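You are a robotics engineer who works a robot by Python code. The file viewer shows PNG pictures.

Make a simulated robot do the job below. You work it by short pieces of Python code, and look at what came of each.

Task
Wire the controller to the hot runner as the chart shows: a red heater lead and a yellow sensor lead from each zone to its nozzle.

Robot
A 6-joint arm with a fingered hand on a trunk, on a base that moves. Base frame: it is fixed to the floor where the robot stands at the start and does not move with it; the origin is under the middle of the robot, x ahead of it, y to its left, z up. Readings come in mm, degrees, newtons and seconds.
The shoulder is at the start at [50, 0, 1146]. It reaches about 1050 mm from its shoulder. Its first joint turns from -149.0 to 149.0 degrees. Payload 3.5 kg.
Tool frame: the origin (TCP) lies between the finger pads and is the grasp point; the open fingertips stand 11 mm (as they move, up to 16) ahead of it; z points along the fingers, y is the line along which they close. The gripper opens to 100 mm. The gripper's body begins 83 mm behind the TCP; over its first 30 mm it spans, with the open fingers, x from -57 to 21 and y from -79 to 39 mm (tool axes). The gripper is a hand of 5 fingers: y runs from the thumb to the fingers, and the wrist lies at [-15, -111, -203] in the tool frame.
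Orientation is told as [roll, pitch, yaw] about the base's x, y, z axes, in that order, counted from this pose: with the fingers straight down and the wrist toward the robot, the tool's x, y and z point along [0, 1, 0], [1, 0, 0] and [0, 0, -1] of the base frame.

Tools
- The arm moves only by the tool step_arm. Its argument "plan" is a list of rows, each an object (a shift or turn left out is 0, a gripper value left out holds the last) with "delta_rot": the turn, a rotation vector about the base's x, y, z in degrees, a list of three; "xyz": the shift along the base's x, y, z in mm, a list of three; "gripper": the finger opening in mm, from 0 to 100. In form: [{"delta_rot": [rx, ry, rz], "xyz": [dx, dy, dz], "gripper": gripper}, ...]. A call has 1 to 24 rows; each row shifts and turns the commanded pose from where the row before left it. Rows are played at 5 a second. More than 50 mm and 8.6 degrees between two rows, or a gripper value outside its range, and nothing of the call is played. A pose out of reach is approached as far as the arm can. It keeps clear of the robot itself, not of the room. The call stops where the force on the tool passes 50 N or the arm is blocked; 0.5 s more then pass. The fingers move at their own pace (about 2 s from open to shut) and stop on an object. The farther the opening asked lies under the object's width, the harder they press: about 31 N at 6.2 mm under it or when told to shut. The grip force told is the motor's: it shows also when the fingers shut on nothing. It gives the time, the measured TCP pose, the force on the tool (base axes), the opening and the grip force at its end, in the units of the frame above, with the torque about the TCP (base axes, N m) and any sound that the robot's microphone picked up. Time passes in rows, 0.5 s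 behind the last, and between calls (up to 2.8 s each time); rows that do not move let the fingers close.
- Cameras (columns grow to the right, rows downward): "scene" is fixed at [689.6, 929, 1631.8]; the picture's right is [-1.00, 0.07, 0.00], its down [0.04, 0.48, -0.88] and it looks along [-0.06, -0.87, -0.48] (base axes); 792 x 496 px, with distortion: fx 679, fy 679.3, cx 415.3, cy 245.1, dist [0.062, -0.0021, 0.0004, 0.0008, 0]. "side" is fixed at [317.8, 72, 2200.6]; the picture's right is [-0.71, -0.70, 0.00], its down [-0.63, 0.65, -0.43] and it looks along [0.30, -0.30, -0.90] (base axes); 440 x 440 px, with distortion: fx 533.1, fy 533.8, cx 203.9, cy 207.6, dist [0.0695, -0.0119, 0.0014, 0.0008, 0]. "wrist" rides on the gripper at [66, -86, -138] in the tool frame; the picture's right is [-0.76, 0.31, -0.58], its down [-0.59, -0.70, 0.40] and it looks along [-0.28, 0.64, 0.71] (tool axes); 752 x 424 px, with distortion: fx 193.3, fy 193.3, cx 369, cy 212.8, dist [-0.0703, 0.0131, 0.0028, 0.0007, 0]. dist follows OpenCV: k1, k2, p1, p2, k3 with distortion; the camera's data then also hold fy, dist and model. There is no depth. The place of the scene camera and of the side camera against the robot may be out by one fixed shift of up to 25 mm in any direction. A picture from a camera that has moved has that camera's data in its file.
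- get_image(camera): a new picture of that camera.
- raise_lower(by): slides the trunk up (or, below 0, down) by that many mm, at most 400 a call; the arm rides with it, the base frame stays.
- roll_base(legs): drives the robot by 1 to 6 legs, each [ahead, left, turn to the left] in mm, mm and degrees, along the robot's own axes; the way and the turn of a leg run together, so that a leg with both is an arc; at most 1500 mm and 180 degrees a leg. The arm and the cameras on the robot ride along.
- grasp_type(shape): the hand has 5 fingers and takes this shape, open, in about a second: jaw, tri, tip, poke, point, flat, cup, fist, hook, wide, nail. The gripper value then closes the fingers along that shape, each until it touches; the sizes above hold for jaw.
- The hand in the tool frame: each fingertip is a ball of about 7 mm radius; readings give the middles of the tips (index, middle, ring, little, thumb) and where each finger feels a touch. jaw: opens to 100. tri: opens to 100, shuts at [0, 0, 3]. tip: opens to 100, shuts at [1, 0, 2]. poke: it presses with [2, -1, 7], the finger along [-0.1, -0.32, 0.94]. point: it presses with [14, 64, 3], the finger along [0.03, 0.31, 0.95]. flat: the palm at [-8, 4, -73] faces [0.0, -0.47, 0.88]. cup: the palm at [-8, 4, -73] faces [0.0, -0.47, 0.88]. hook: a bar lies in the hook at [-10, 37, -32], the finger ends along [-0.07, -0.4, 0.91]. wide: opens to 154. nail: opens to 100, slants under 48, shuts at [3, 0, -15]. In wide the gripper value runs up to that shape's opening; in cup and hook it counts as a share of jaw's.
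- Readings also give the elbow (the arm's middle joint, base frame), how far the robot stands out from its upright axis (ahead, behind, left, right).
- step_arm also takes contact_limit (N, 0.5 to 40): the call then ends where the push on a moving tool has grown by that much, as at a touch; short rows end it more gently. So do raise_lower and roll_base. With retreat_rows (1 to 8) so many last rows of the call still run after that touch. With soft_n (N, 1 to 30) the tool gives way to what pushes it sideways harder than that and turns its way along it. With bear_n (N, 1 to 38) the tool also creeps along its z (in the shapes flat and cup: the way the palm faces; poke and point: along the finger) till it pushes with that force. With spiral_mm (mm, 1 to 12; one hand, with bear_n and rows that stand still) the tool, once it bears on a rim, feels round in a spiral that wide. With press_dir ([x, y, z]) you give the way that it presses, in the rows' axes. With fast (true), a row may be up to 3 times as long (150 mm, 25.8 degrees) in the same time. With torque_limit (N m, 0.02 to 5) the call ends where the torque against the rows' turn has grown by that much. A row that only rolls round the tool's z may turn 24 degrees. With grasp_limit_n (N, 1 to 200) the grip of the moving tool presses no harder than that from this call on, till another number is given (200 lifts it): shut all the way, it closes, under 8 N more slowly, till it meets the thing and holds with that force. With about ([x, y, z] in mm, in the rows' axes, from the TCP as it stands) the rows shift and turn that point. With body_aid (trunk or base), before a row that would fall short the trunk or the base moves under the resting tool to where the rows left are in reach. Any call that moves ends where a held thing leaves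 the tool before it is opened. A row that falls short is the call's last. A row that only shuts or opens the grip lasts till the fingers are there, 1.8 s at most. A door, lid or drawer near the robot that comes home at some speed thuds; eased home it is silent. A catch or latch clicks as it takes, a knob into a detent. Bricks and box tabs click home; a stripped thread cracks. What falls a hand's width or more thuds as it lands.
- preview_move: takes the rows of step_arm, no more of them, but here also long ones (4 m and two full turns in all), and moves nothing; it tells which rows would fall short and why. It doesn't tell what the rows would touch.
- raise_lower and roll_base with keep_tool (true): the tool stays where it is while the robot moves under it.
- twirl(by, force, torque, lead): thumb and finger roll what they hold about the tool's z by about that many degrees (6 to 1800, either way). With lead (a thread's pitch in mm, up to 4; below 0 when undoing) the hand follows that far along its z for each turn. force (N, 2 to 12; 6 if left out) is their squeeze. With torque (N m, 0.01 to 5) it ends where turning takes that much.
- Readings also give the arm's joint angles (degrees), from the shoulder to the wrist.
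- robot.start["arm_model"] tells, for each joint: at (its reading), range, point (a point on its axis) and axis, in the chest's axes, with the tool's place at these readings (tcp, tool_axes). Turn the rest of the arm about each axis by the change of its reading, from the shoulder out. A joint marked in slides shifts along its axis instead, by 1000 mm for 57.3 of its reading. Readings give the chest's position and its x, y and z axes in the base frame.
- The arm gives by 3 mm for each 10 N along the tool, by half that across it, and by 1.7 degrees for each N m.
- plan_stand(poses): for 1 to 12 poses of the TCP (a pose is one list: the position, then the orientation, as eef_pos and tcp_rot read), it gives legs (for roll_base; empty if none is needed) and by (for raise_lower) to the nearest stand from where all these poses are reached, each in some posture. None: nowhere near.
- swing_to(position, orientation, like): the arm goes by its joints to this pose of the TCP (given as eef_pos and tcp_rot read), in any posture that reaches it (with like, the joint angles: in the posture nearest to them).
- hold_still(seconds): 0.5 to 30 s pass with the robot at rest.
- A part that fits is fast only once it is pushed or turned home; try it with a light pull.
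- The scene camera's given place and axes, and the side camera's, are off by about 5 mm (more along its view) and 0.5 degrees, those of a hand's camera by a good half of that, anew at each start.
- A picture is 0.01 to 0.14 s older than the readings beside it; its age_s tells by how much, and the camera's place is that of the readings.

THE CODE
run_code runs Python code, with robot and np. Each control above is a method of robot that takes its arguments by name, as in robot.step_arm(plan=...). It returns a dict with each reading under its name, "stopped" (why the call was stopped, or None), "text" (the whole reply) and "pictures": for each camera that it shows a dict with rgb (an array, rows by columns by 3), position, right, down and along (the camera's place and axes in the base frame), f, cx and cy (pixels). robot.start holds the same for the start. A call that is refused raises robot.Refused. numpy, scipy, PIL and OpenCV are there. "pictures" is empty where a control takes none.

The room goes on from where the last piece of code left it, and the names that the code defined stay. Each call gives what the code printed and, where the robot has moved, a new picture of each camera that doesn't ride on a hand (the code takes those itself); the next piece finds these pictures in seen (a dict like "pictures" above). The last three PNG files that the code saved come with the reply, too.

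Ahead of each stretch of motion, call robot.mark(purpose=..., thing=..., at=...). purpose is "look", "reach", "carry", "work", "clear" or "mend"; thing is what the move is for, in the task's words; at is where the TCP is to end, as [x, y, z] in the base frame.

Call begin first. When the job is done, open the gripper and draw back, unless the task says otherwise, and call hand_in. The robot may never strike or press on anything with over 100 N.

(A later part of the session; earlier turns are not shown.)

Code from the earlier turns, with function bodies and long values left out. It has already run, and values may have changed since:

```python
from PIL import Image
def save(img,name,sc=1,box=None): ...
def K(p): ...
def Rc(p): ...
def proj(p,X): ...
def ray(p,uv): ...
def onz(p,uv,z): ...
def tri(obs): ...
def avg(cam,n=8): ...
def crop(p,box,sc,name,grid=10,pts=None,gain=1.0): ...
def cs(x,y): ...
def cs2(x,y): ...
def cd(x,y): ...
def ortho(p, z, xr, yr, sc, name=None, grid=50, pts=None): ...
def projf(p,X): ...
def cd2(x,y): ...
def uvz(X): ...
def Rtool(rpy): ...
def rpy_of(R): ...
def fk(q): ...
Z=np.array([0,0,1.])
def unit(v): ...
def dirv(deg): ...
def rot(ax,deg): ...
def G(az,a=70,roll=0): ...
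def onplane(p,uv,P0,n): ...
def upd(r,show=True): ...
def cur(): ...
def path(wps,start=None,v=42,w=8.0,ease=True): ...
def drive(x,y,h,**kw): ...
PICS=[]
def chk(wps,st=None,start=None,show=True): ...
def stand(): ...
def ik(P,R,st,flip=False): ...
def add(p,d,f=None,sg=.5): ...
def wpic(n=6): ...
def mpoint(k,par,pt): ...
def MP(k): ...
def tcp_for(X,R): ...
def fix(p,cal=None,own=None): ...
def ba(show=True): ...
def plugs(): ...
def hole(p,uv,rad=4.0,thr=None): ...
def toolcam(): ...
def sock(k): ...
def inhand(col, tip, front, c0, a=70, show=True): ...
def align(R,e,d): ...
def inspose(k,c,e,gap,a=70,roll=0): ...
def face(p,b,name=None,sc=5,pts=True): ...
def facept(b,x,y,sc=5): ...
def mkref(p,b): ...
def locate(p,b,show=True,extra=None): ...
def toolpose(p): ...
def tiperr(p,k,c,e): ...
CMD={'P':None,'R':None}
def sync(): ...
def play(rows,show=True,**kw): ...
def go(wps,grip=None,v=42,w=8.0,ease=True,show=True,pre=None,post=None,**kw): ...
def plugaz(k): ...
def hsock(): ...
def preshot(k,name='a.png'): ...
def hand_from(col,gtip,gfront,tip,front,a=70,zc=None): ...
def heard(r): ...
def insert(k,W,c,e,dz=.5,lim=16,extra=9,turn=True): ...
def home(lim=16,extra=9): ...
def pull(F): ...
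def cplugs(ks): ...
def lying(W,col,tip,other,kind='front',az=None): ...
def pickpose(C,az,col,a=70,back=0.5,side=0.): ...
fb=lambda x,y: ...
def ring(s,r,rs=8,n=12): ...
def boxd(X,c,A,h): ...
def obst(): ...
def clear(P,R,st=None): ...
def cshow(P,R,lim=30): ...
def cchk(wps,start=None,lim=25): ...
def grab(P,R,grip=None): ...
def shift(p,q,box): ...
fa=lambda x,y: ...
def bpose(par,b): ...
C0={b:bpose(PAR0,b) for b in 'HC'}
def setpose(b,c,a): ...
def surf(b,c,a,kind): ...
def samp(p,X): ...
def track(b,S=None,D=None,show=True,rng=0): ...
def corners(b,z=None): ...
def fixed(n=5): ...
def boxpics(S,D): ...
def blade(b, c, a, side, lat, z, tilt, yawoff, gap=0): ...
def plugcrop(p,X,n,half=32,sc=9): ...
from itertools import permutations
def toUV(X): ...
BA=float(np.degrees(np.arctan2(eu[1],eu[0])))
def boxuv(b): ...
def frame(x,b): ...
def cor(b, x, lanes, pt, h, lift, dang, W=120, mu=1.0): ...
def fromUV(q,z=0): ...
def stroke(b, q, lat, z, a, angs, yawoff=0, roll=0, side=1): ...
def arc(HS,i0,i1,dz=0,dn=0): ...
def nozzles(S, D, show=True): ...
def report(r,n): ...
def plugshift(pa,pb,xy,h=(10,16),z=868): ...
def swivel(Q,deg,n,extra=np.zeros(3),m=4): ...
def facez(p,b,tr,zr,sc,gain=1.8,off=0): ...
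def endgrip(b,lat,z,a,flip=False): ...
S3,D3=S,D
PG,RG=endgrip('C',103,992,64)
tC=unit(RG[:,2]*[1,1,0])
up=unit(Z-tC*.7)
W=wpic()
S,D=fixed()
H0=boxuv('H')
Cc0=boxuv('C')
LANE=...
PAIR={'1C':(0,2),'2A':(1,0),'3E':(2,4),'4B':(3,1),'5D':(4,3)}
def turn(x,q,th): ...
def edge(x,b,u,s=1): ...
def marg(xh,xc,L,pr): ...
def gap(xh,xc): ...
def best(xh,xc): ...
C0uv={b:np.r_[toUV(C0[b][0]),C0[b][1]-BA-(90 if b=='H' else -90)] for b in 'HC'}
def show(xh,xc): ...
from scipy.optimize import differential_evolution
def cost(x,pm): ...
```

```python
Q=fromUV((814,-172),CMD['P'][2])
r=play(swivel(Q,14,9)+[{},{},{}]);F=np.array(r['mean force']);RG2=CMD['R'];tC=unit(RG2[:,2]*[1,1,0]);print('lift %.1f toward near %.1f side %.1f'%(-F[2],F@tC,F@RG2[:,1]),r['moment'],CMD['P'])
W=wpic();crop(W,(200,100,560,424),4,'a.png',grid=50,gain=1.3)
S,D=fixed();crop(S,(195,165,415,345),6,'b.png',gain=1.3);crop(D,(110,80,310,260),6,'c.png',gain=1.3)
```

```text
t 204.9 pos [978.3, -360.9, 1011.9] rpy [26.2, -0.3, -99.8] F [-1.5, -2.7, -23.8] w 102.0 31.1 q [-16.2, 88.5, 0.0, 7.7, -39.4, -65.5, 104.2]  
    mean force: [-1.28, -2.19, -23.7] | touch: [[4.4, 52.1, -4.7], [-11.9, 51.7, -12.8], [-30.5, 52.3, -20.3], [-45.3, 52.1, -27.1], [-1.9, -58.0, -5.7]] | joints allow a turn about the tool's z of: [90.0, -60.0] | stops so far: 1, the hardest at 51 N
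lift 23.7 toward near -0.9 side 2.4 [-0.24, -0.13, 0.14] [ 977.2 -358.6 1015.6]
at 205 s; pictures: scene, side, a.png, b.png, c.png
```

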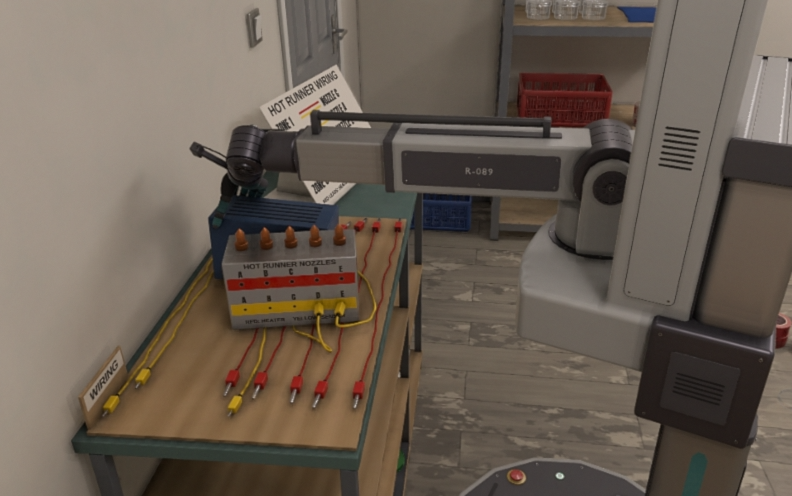

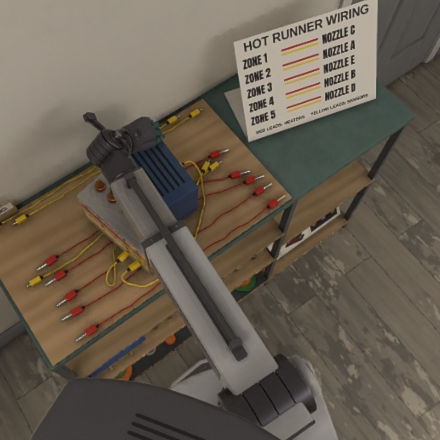

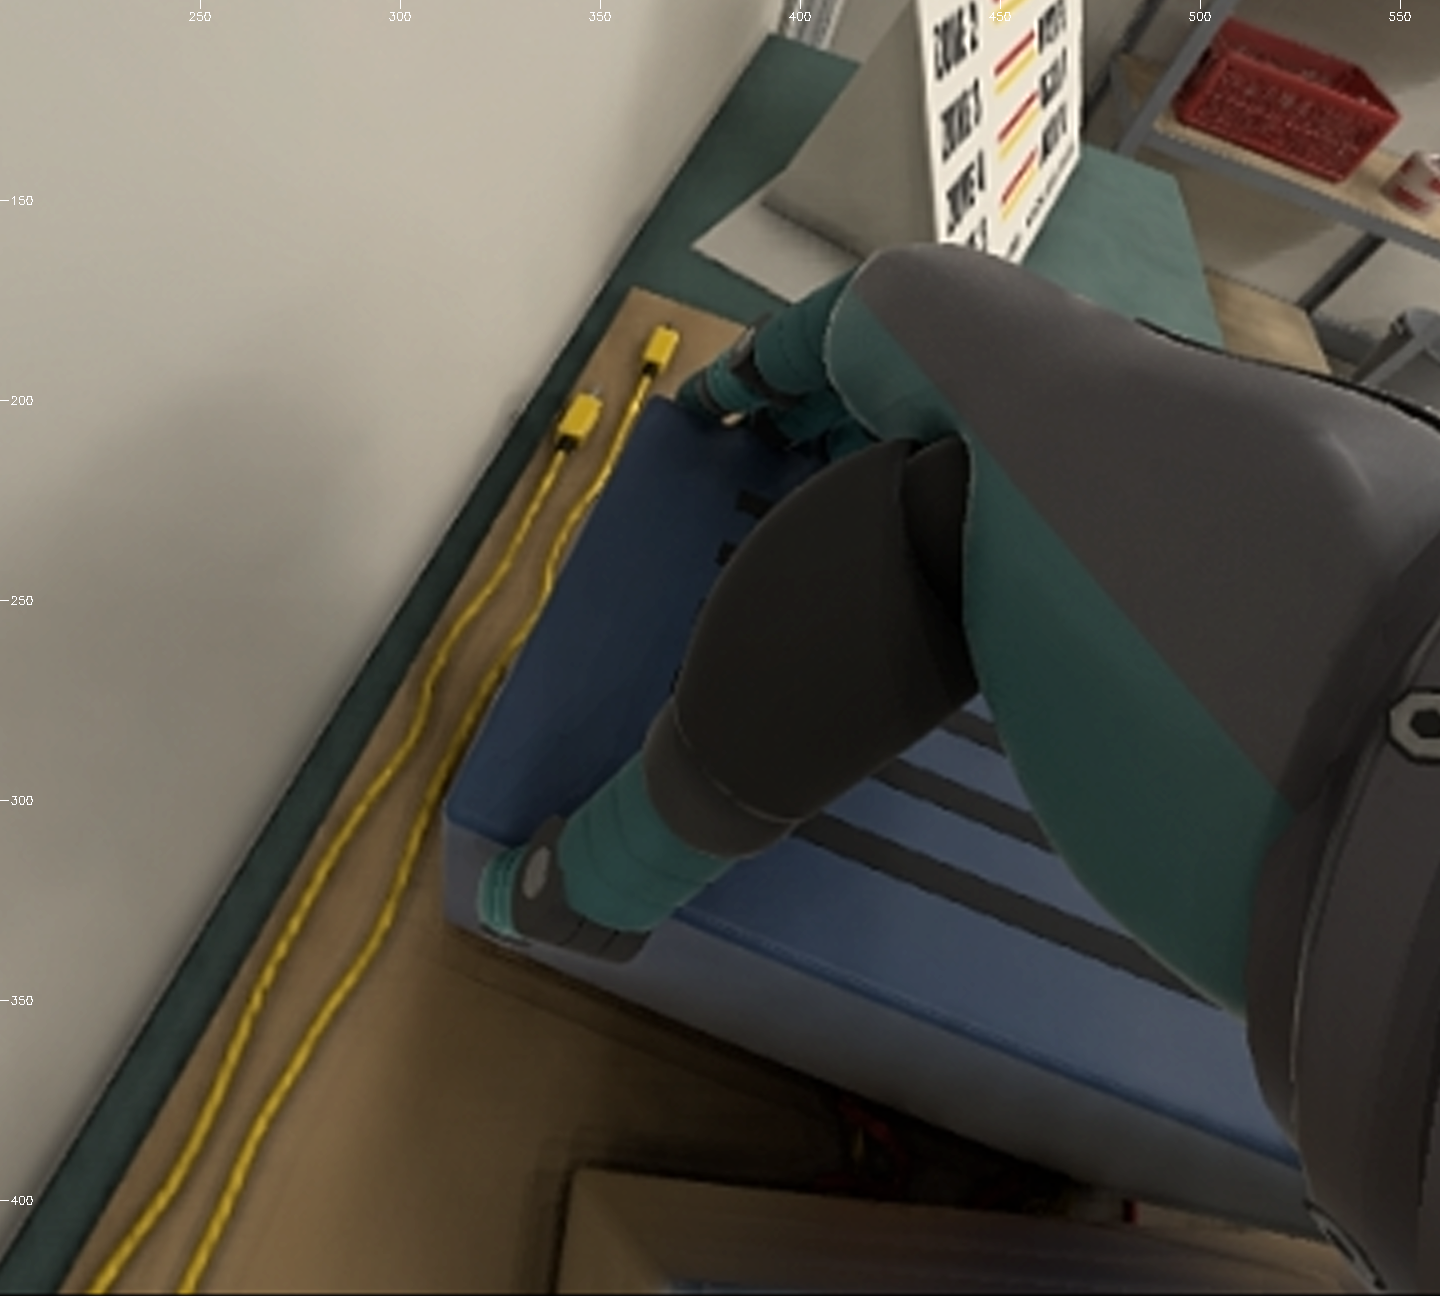

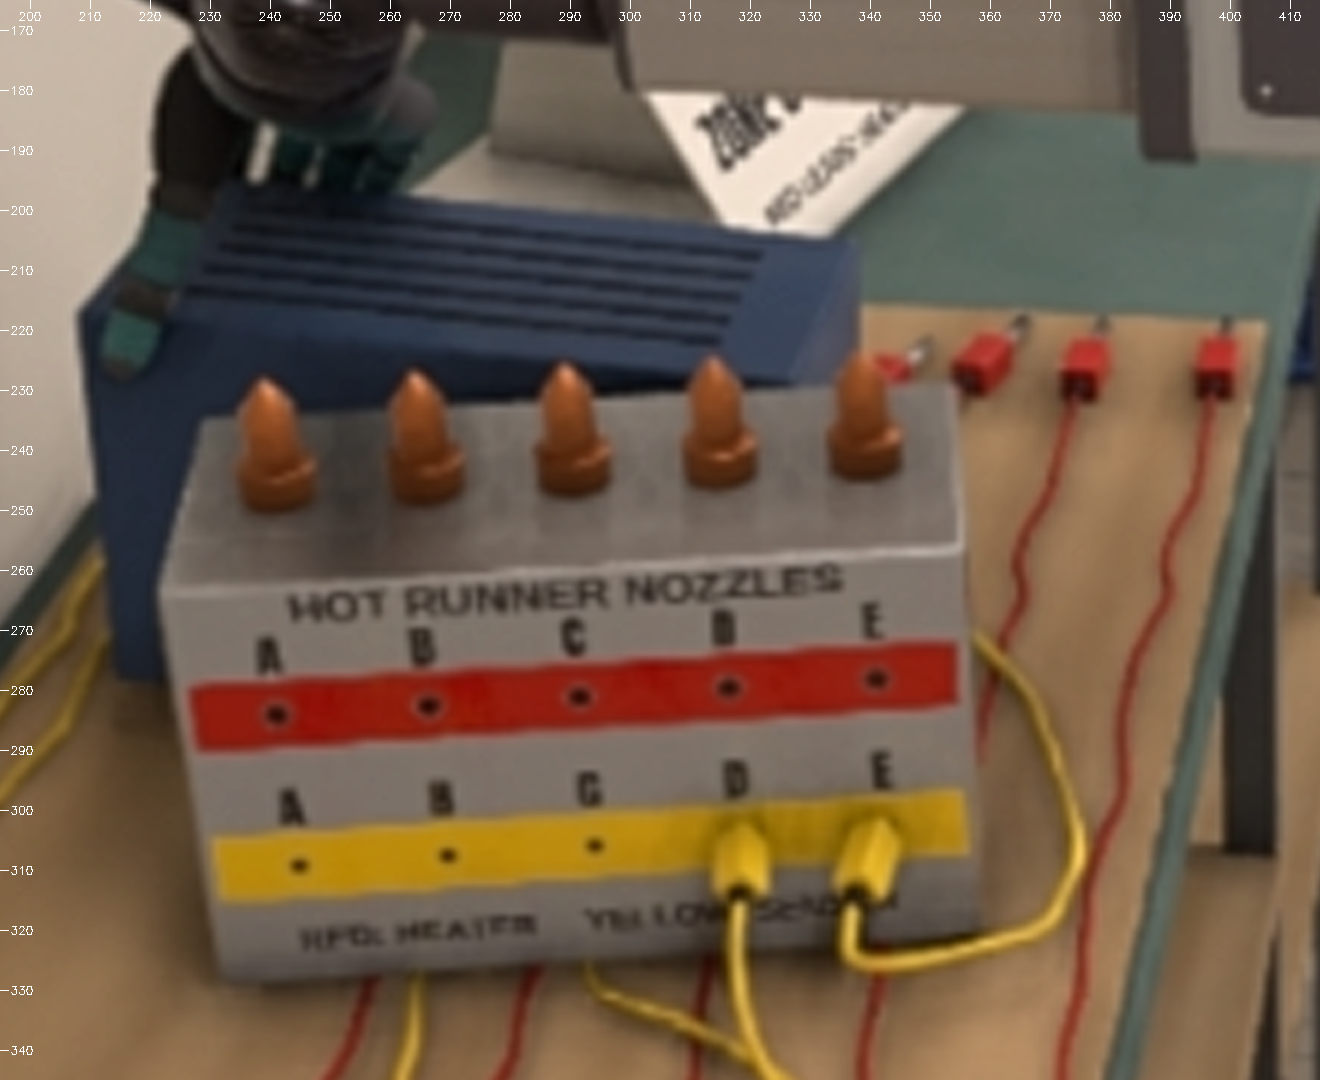

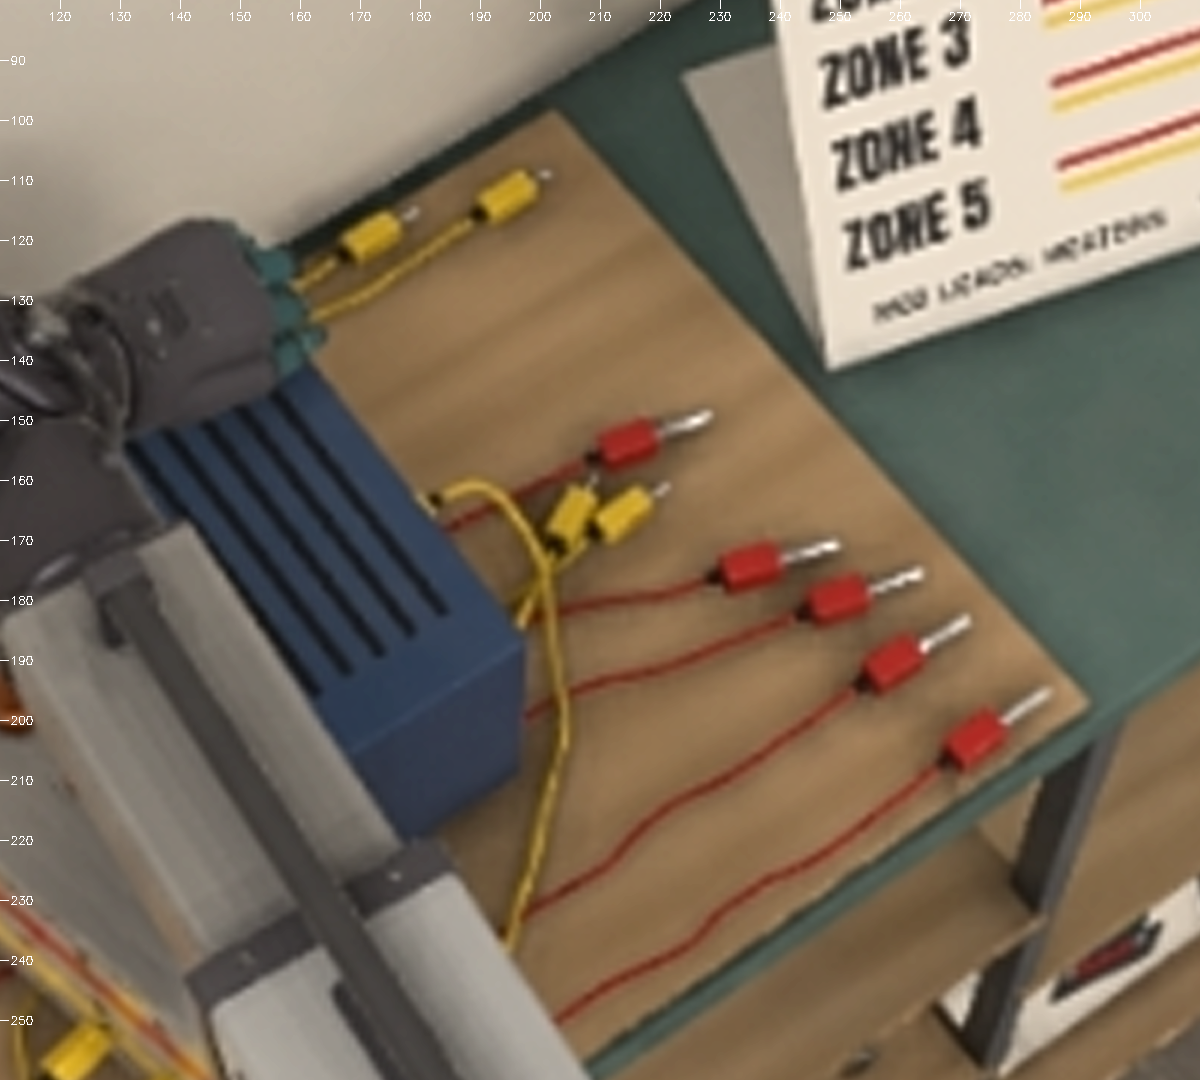

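```python
W=wpic(20)
def gam(im,g=.55,k=2.2): return np.clip(255*(im.astype(float)/255*k)**g,0,255).astype(np.uint8)
ims=[gam(crop(p,(370,340,510,424),6.5,None)) for p in (PICS[-7],PICS[-4],PICS[-3],W)]
print([p['P'].round().tolist() for p in PICS[-8:]])
Image.fromarray(np.vstack([np.hstack(ims[:2]),np.hstack(ims[2:])])).save('a.png')
S,D=fixed(12)
o1=ortho(fix(D3),866,(660,940),(-620,-350),3.2,None);o2=ortho(fix(D),866,(660,940),(-620,-350),3.2,None)
Image.fromarray(np.hstack([o1,o2])).save('b.png')
```

```text
[[945.0, -140.0, 951.0], [991.0, -124.0, 898.0], [943.0, -401.0, 1042.0], [966.0, -413.0, 993.0], [963.0, -410.0, 1000.0], [957.0, -408.0, 1011.0], [978.0, -361.0, 1012.0], [978.0, -361.0, 1012.0]]
at 205 s; pictures: a.png, b.png
```

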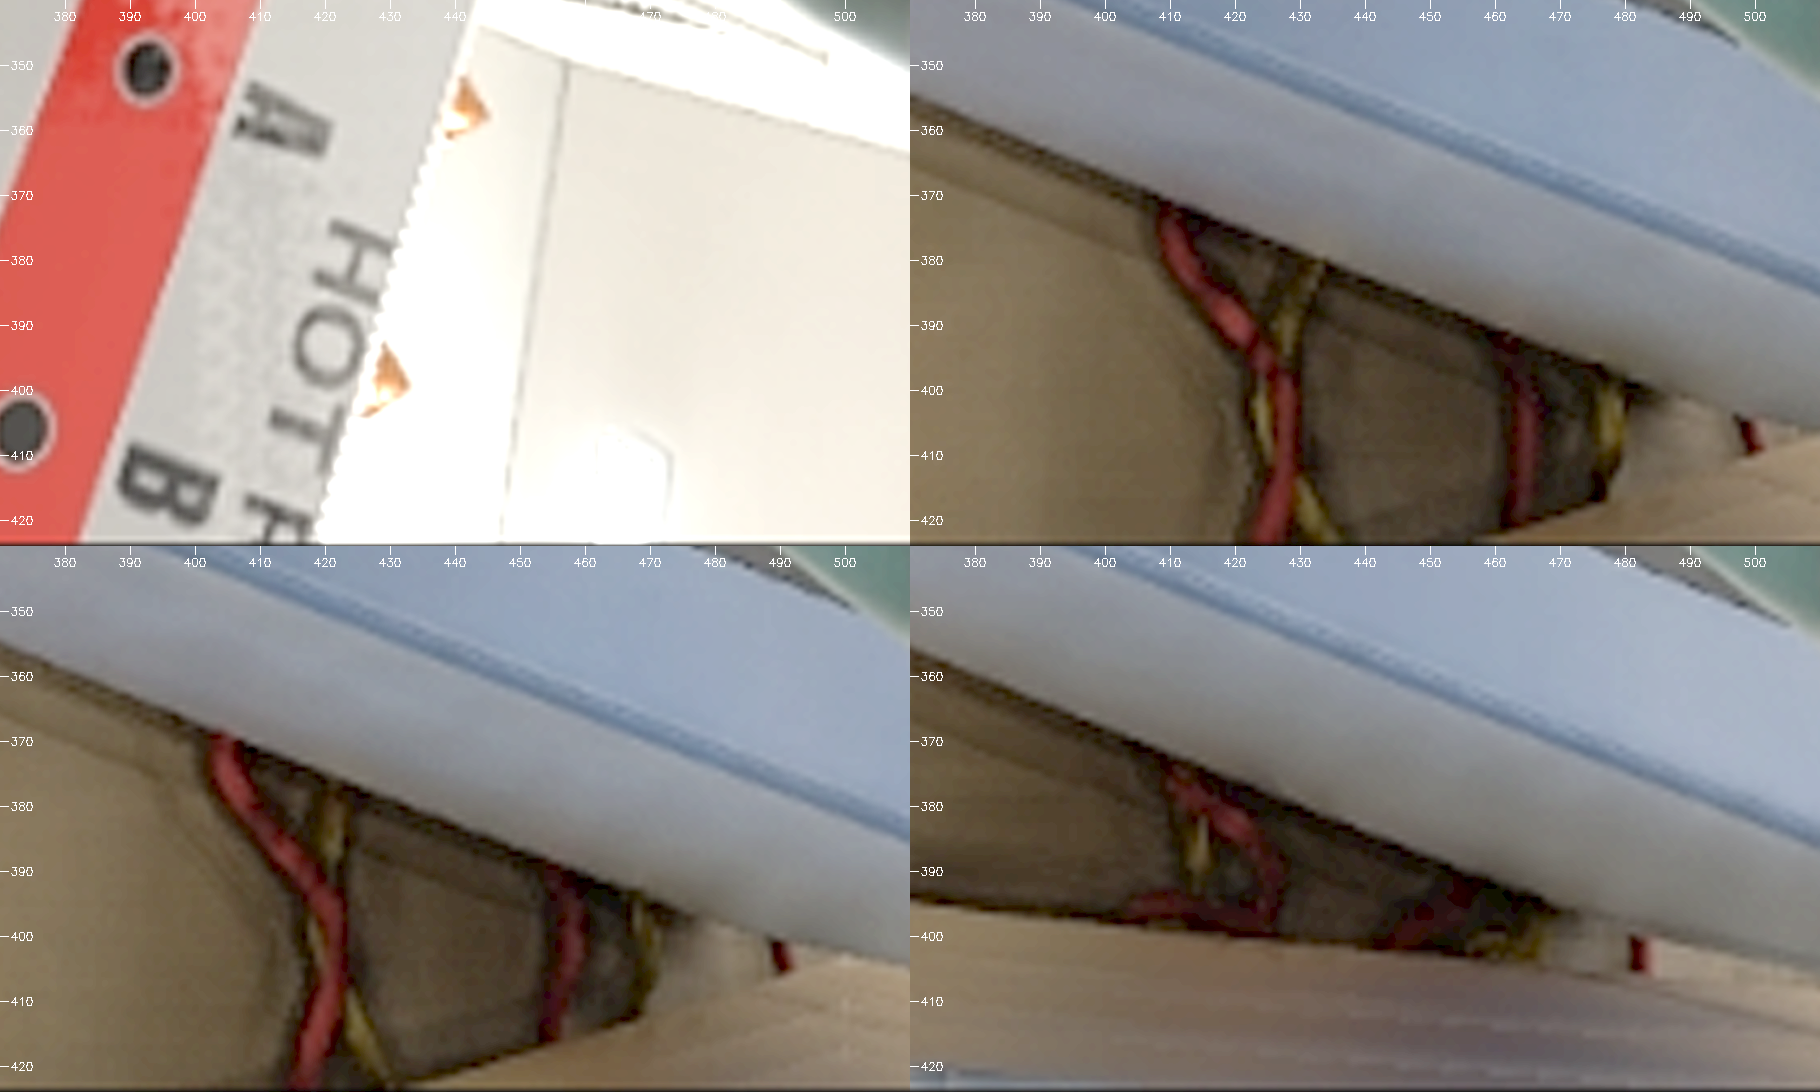

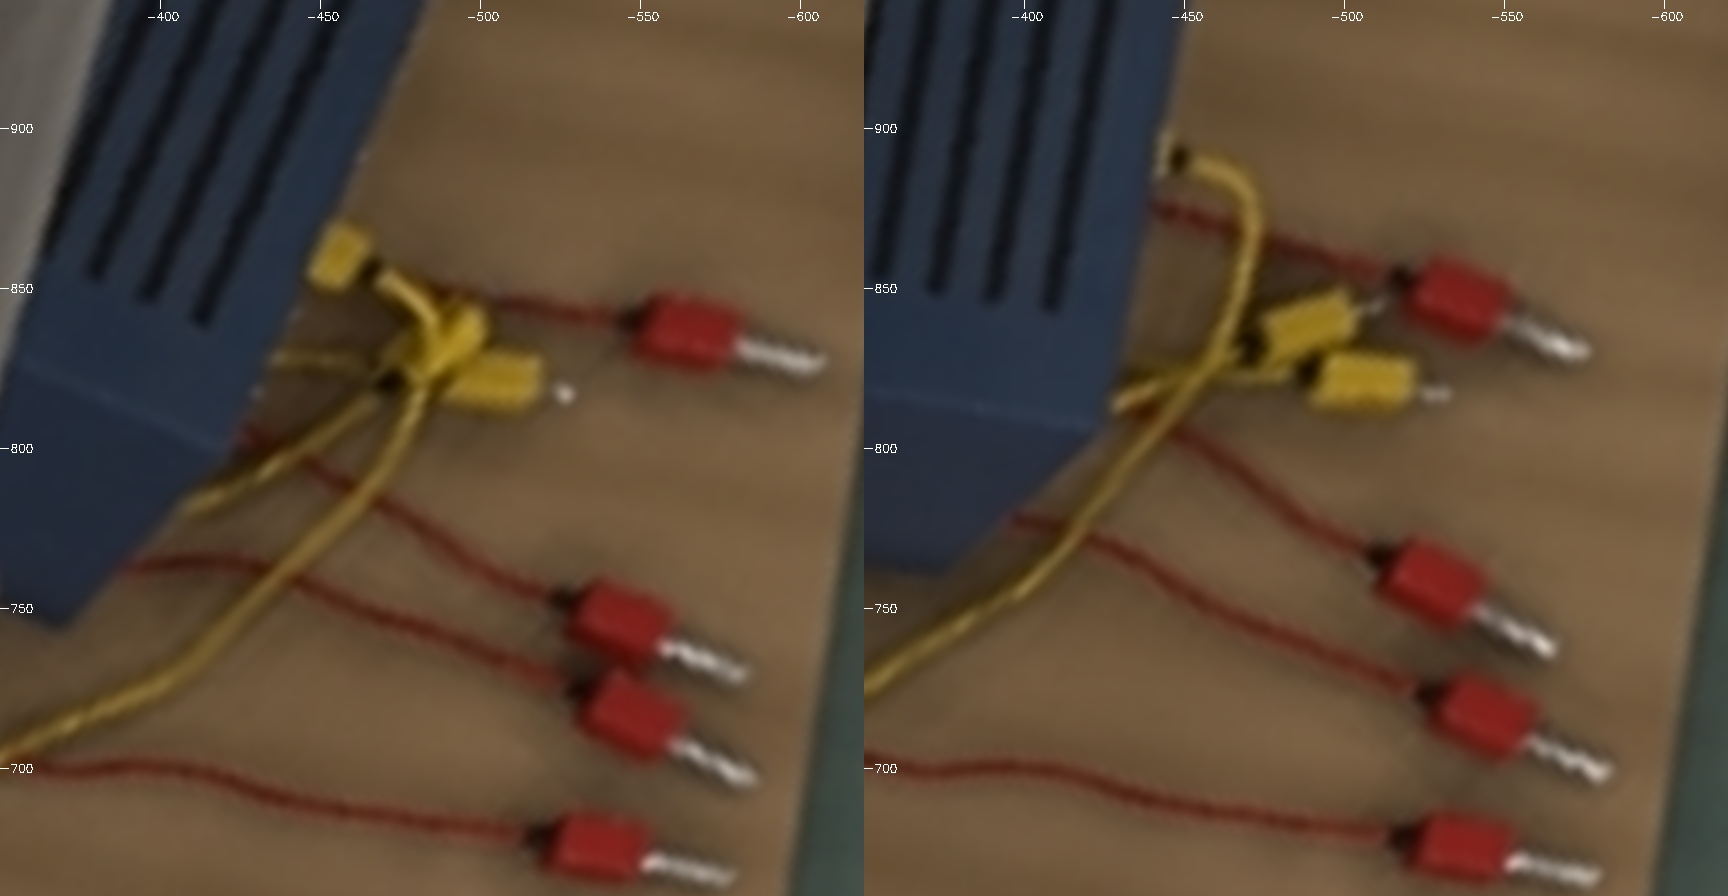

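```python
robot.mark(purpose='mend',thing='controller, swung back low to draw the slack of the leads out',at=(PG+dirv(-112)*15).tolist())
tC=unit(CMD['R'][:,2]*[1,1,0]);up=unit(Z-tC*.6)
r=play([{'xyz':(-up*3.2).tolist()}]*4+[{},{}]);print(r['mean force'],CMD['P'])
if r['eef_pos'][2]>1002.5:
    r=play([{'xyz':(-up*(r['eef_pos'][2]-1001)/2/.85).tolist()}]*2+[{},{}]);print(r['mean force'],CMD['P'])
Q[2]=CMD['P'][2]
r=play(swivel(Q,-18,11)+[{},{}]);print(r['mean force'],CMD['P'])
if not r['stopped']:
    tC=unit(CMD['R'][:,2]*[1,1,0]);up=unit(Z-tC*.6)
    dz=CMD['P'][2]-994.5;r=play([{'xyz':(-up*dz/up[2]/3).tolist()}]*3+[{},{}]);print(r['mean force'],CMD['P'])
W=wpic(10);Image.fromarray(gam(crop(W,(260,150,560,424),4.5,None),.7,1.5)).save('a.png')
S,D=fixed(8);o2=ortho(fix(D),866,(660,940),(-620,-350),3.2,None);Image.fromarray(np.hstack([o1,o2])).save('b.png')
```

```text
t 206.5 pos [983.7, -363.2, 1003.5] rpy [25.9, -1.0, -99.5] F [0.7, -2.2, -17.0] w 100.8 31.1 q [-16.3, 87.7, 0.0, 8.1, -40.3, -65.0, 104.3]  
    mean force: [0.71, -2.71, -17.67] | touch: [[4.8, 51.8, -2.7], [-11.7, 51.0, -11.1], [-28.9, 51.2, -19.2], [-43.8, 51.4, -25.0], [-1.1, -59.0, -6.7]] | joints allow a turn about the tool's z of: [90.0, -60.0] | stops so far: 1, the hardest at 51 N
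[0.71, -2.71, -17.67] [ 983.7 -359.8 1004.6]
t 207.5 pos [987.0, -362.1, 1001.7] rpy [25.8, -1.1, -99.5] F [-0.5, -3.1, -14.3] w 100.7 31.3 q [-16.4, 87.6, 0.0, 8.2, -40.6, -65.0, 104.6]  
    mean force: [-0.67, -3.22, -15.43] | touch: [[5.0, 51.5, -2.7], [-11.4, 52.4, -11.2], [-28.7, 50.3, -19.7], [-44.0, 51.6, -25.6], [-1.4, -57.6, -6.1]] | joints allow a turn about the tool's z of: [90.0, -60.0] | stops so far: 1, the hardest at 51 N
[-0.67, -3.22, -15.43] [ 985.2 -360.  1002.1]
t 210.3 pos [963.5, -421.7, 1005.2] rpy [25.9, -0.9, -116.9] F [17.1, 1.2, -4.1] w 99.6 31.3 q [-13.1, 88.0, 0.0, 9.8, -43.4, -74.6, 115.5]  
    mean force: [16.77, 0.73, -5.14] | touch: [[8.6, 50.3, -0.9], [-10.7, 50.1, -0.2], [-27.9, 50.7, -18.3], [-43.8, 49.1, -24.6], [5.2, -60.0, -6.6]] | joints allow a turn about the tool's z of: [70.0, -70.0] | stops so far: 1, the hardest at 51 N
[16.77, 0.73, -5.14] [ 955.9 -421.6 1002.1]
t 211.4 pos [962.7, -422.0, 1004.2] rpy [26.1, -1.0, -116.7] F [9.4, 4.4, 6.6] w 99.6 30.9 q [-13.1, 87.8, 0.0, 10.0, -43.6, -74.5, 115.6]  
    mean force: [10.05, 3.54, 6.88] | touch: [[7.9, 50.6, -1.1], [-9.1, 50.0, -10.7], [-28.1, 50.3, -17.4], [-44.1, 49.0, -25.5], [5.5, -59.2, -6.6]] | joints allow a turn about the tool's z of: [70.0, -70.0] | stops so far: 1, the hardest at 51 N
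[10.05, 3.54, 6.88] [ 959.9 -423.7  994.5]
at 211 s; pictures: scene, side, a.png, b.png
```

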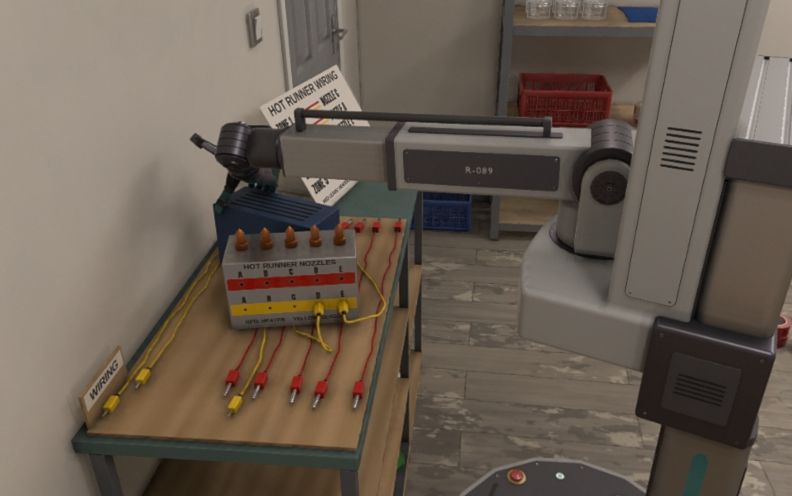

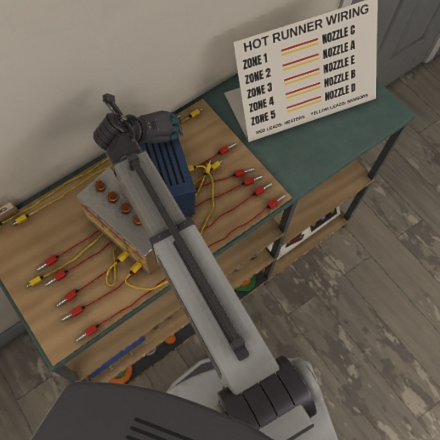

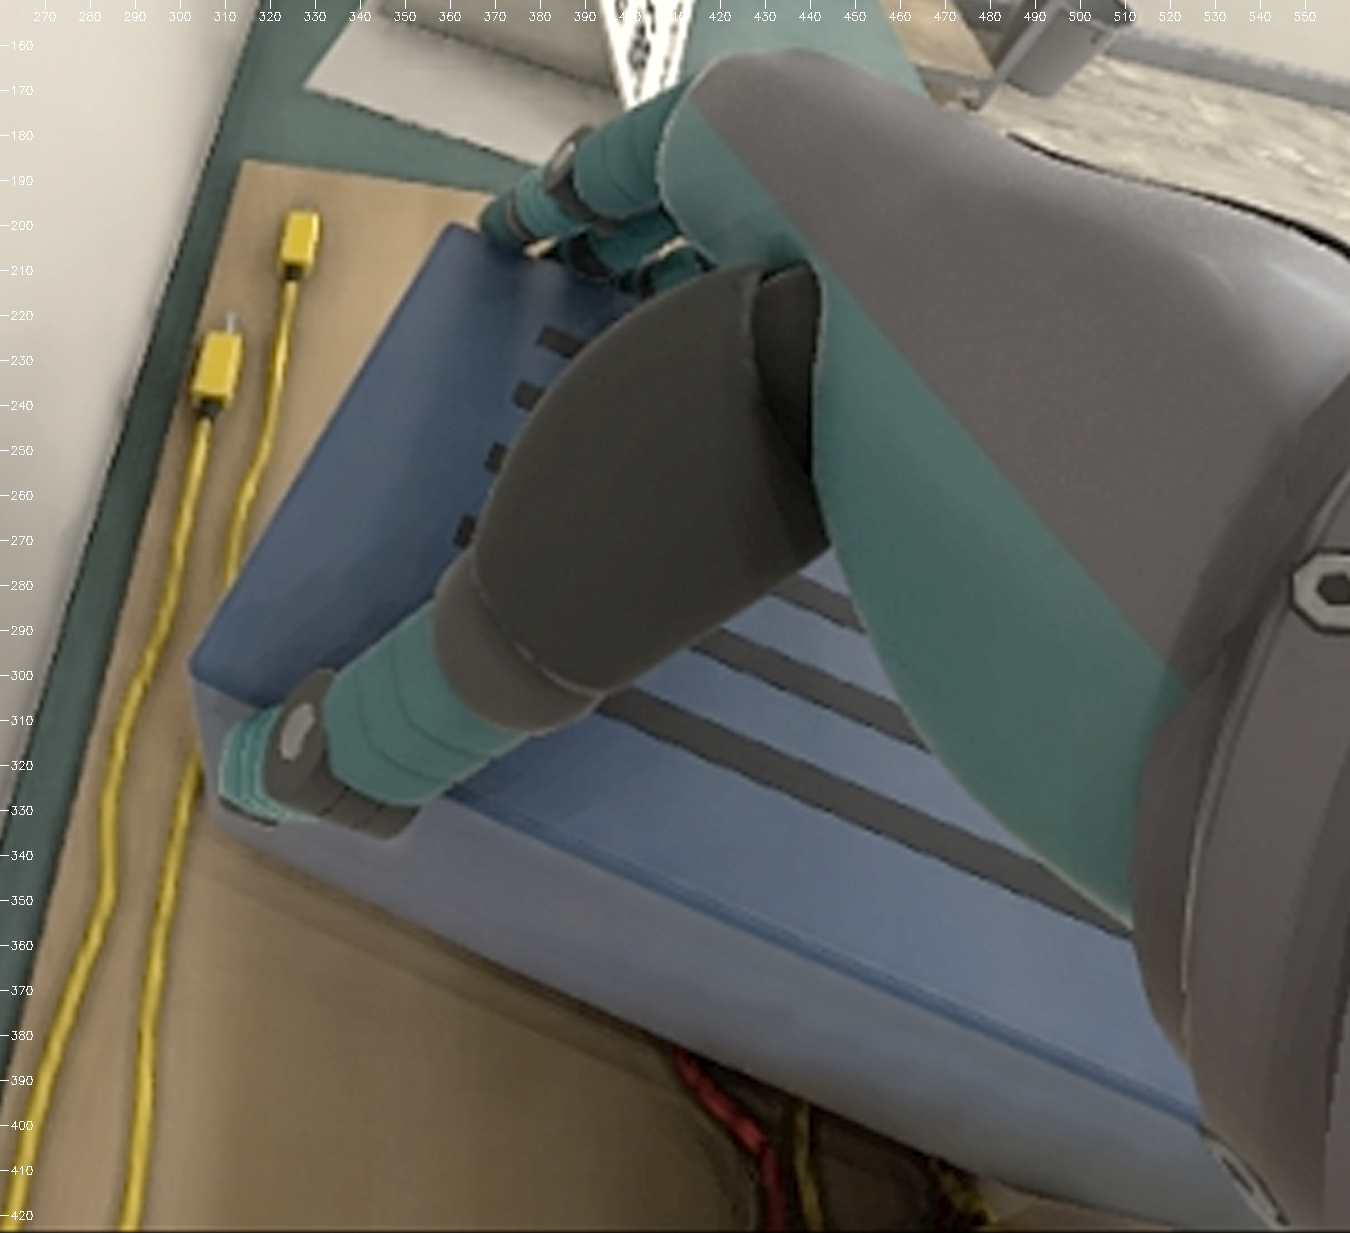

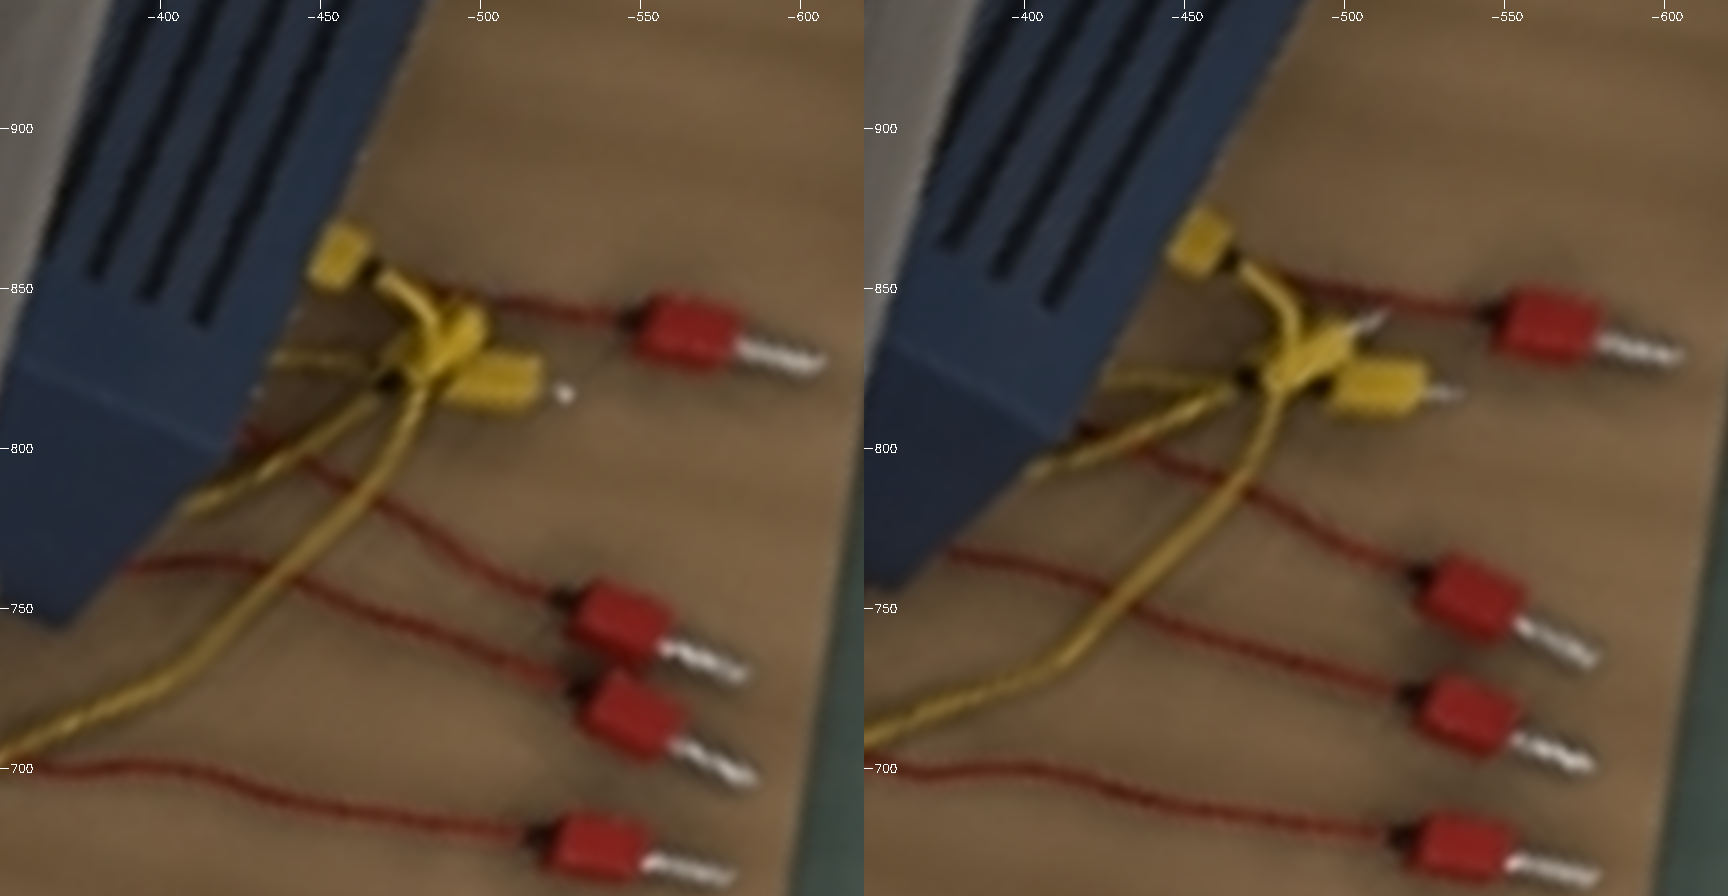

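```python
P,R=cur()
r=play([{'xyz':((P-CMD['P'])*.7).tolist()},{'gripper':128},{}]);sync();print(r['fingertips'])
S,D=fixed(8);track('C',S,D,rng=16);track('H',S,D)
W=wpic(10);pts=np.vstack([corners('C',1006),corners('C',862)]);Image.fromarray(gam(crop(W,(260,150,560,424),4.5,None,pts=proj(fix(W),pts)),.7,1.5)).save('a.png');boxpics(S,D)
print(boxuv('C'),boxuv('H'),gap(boxuv('H'),boxuv('C')))
```

```text
t 213.7 pos [962.5, -422.8, 1000.6] rpy [26.0, 0.0, -117.9] F [0.5, 0.2, -0.1] w 130.9 0.1 q [-13.0, 87.7, 0.0, 10.1, -42.9, -75.0, 116.5]  
    mean force: [1.69, 0.92, 1.01] | touch: [-, -, -, -, [-3.9, -65.7, -6.1]] | joints allow a turn about the tool's z of: [70.0, -80.0] | stops so far: 1, the hardest at 51 N
[[6.3, 68.8, -9.0], [-11.3, 70.5, -5.6], [-27.1, 72.0, -8.7], [-44.3, 67.5, -31.0], [-1.7, -75.5, -5.0]]
C centre [ 884.4 -369.7] az -119.2 | moved 14.2 mm (u 14.2, v -0.2), turned -4.6 res 0.033
H centre [ 834.1 -204.7] az 92.2 | moved 15.1 mm (u 1.1, v -15.1), turned 1.7 res 0.018
[ 931.3 -225.1  -20.1] [855.6 -70.3  11.3] 4.384621984173066
at 214 s; pictures: scene, side, a.png, b.png, c.png
```

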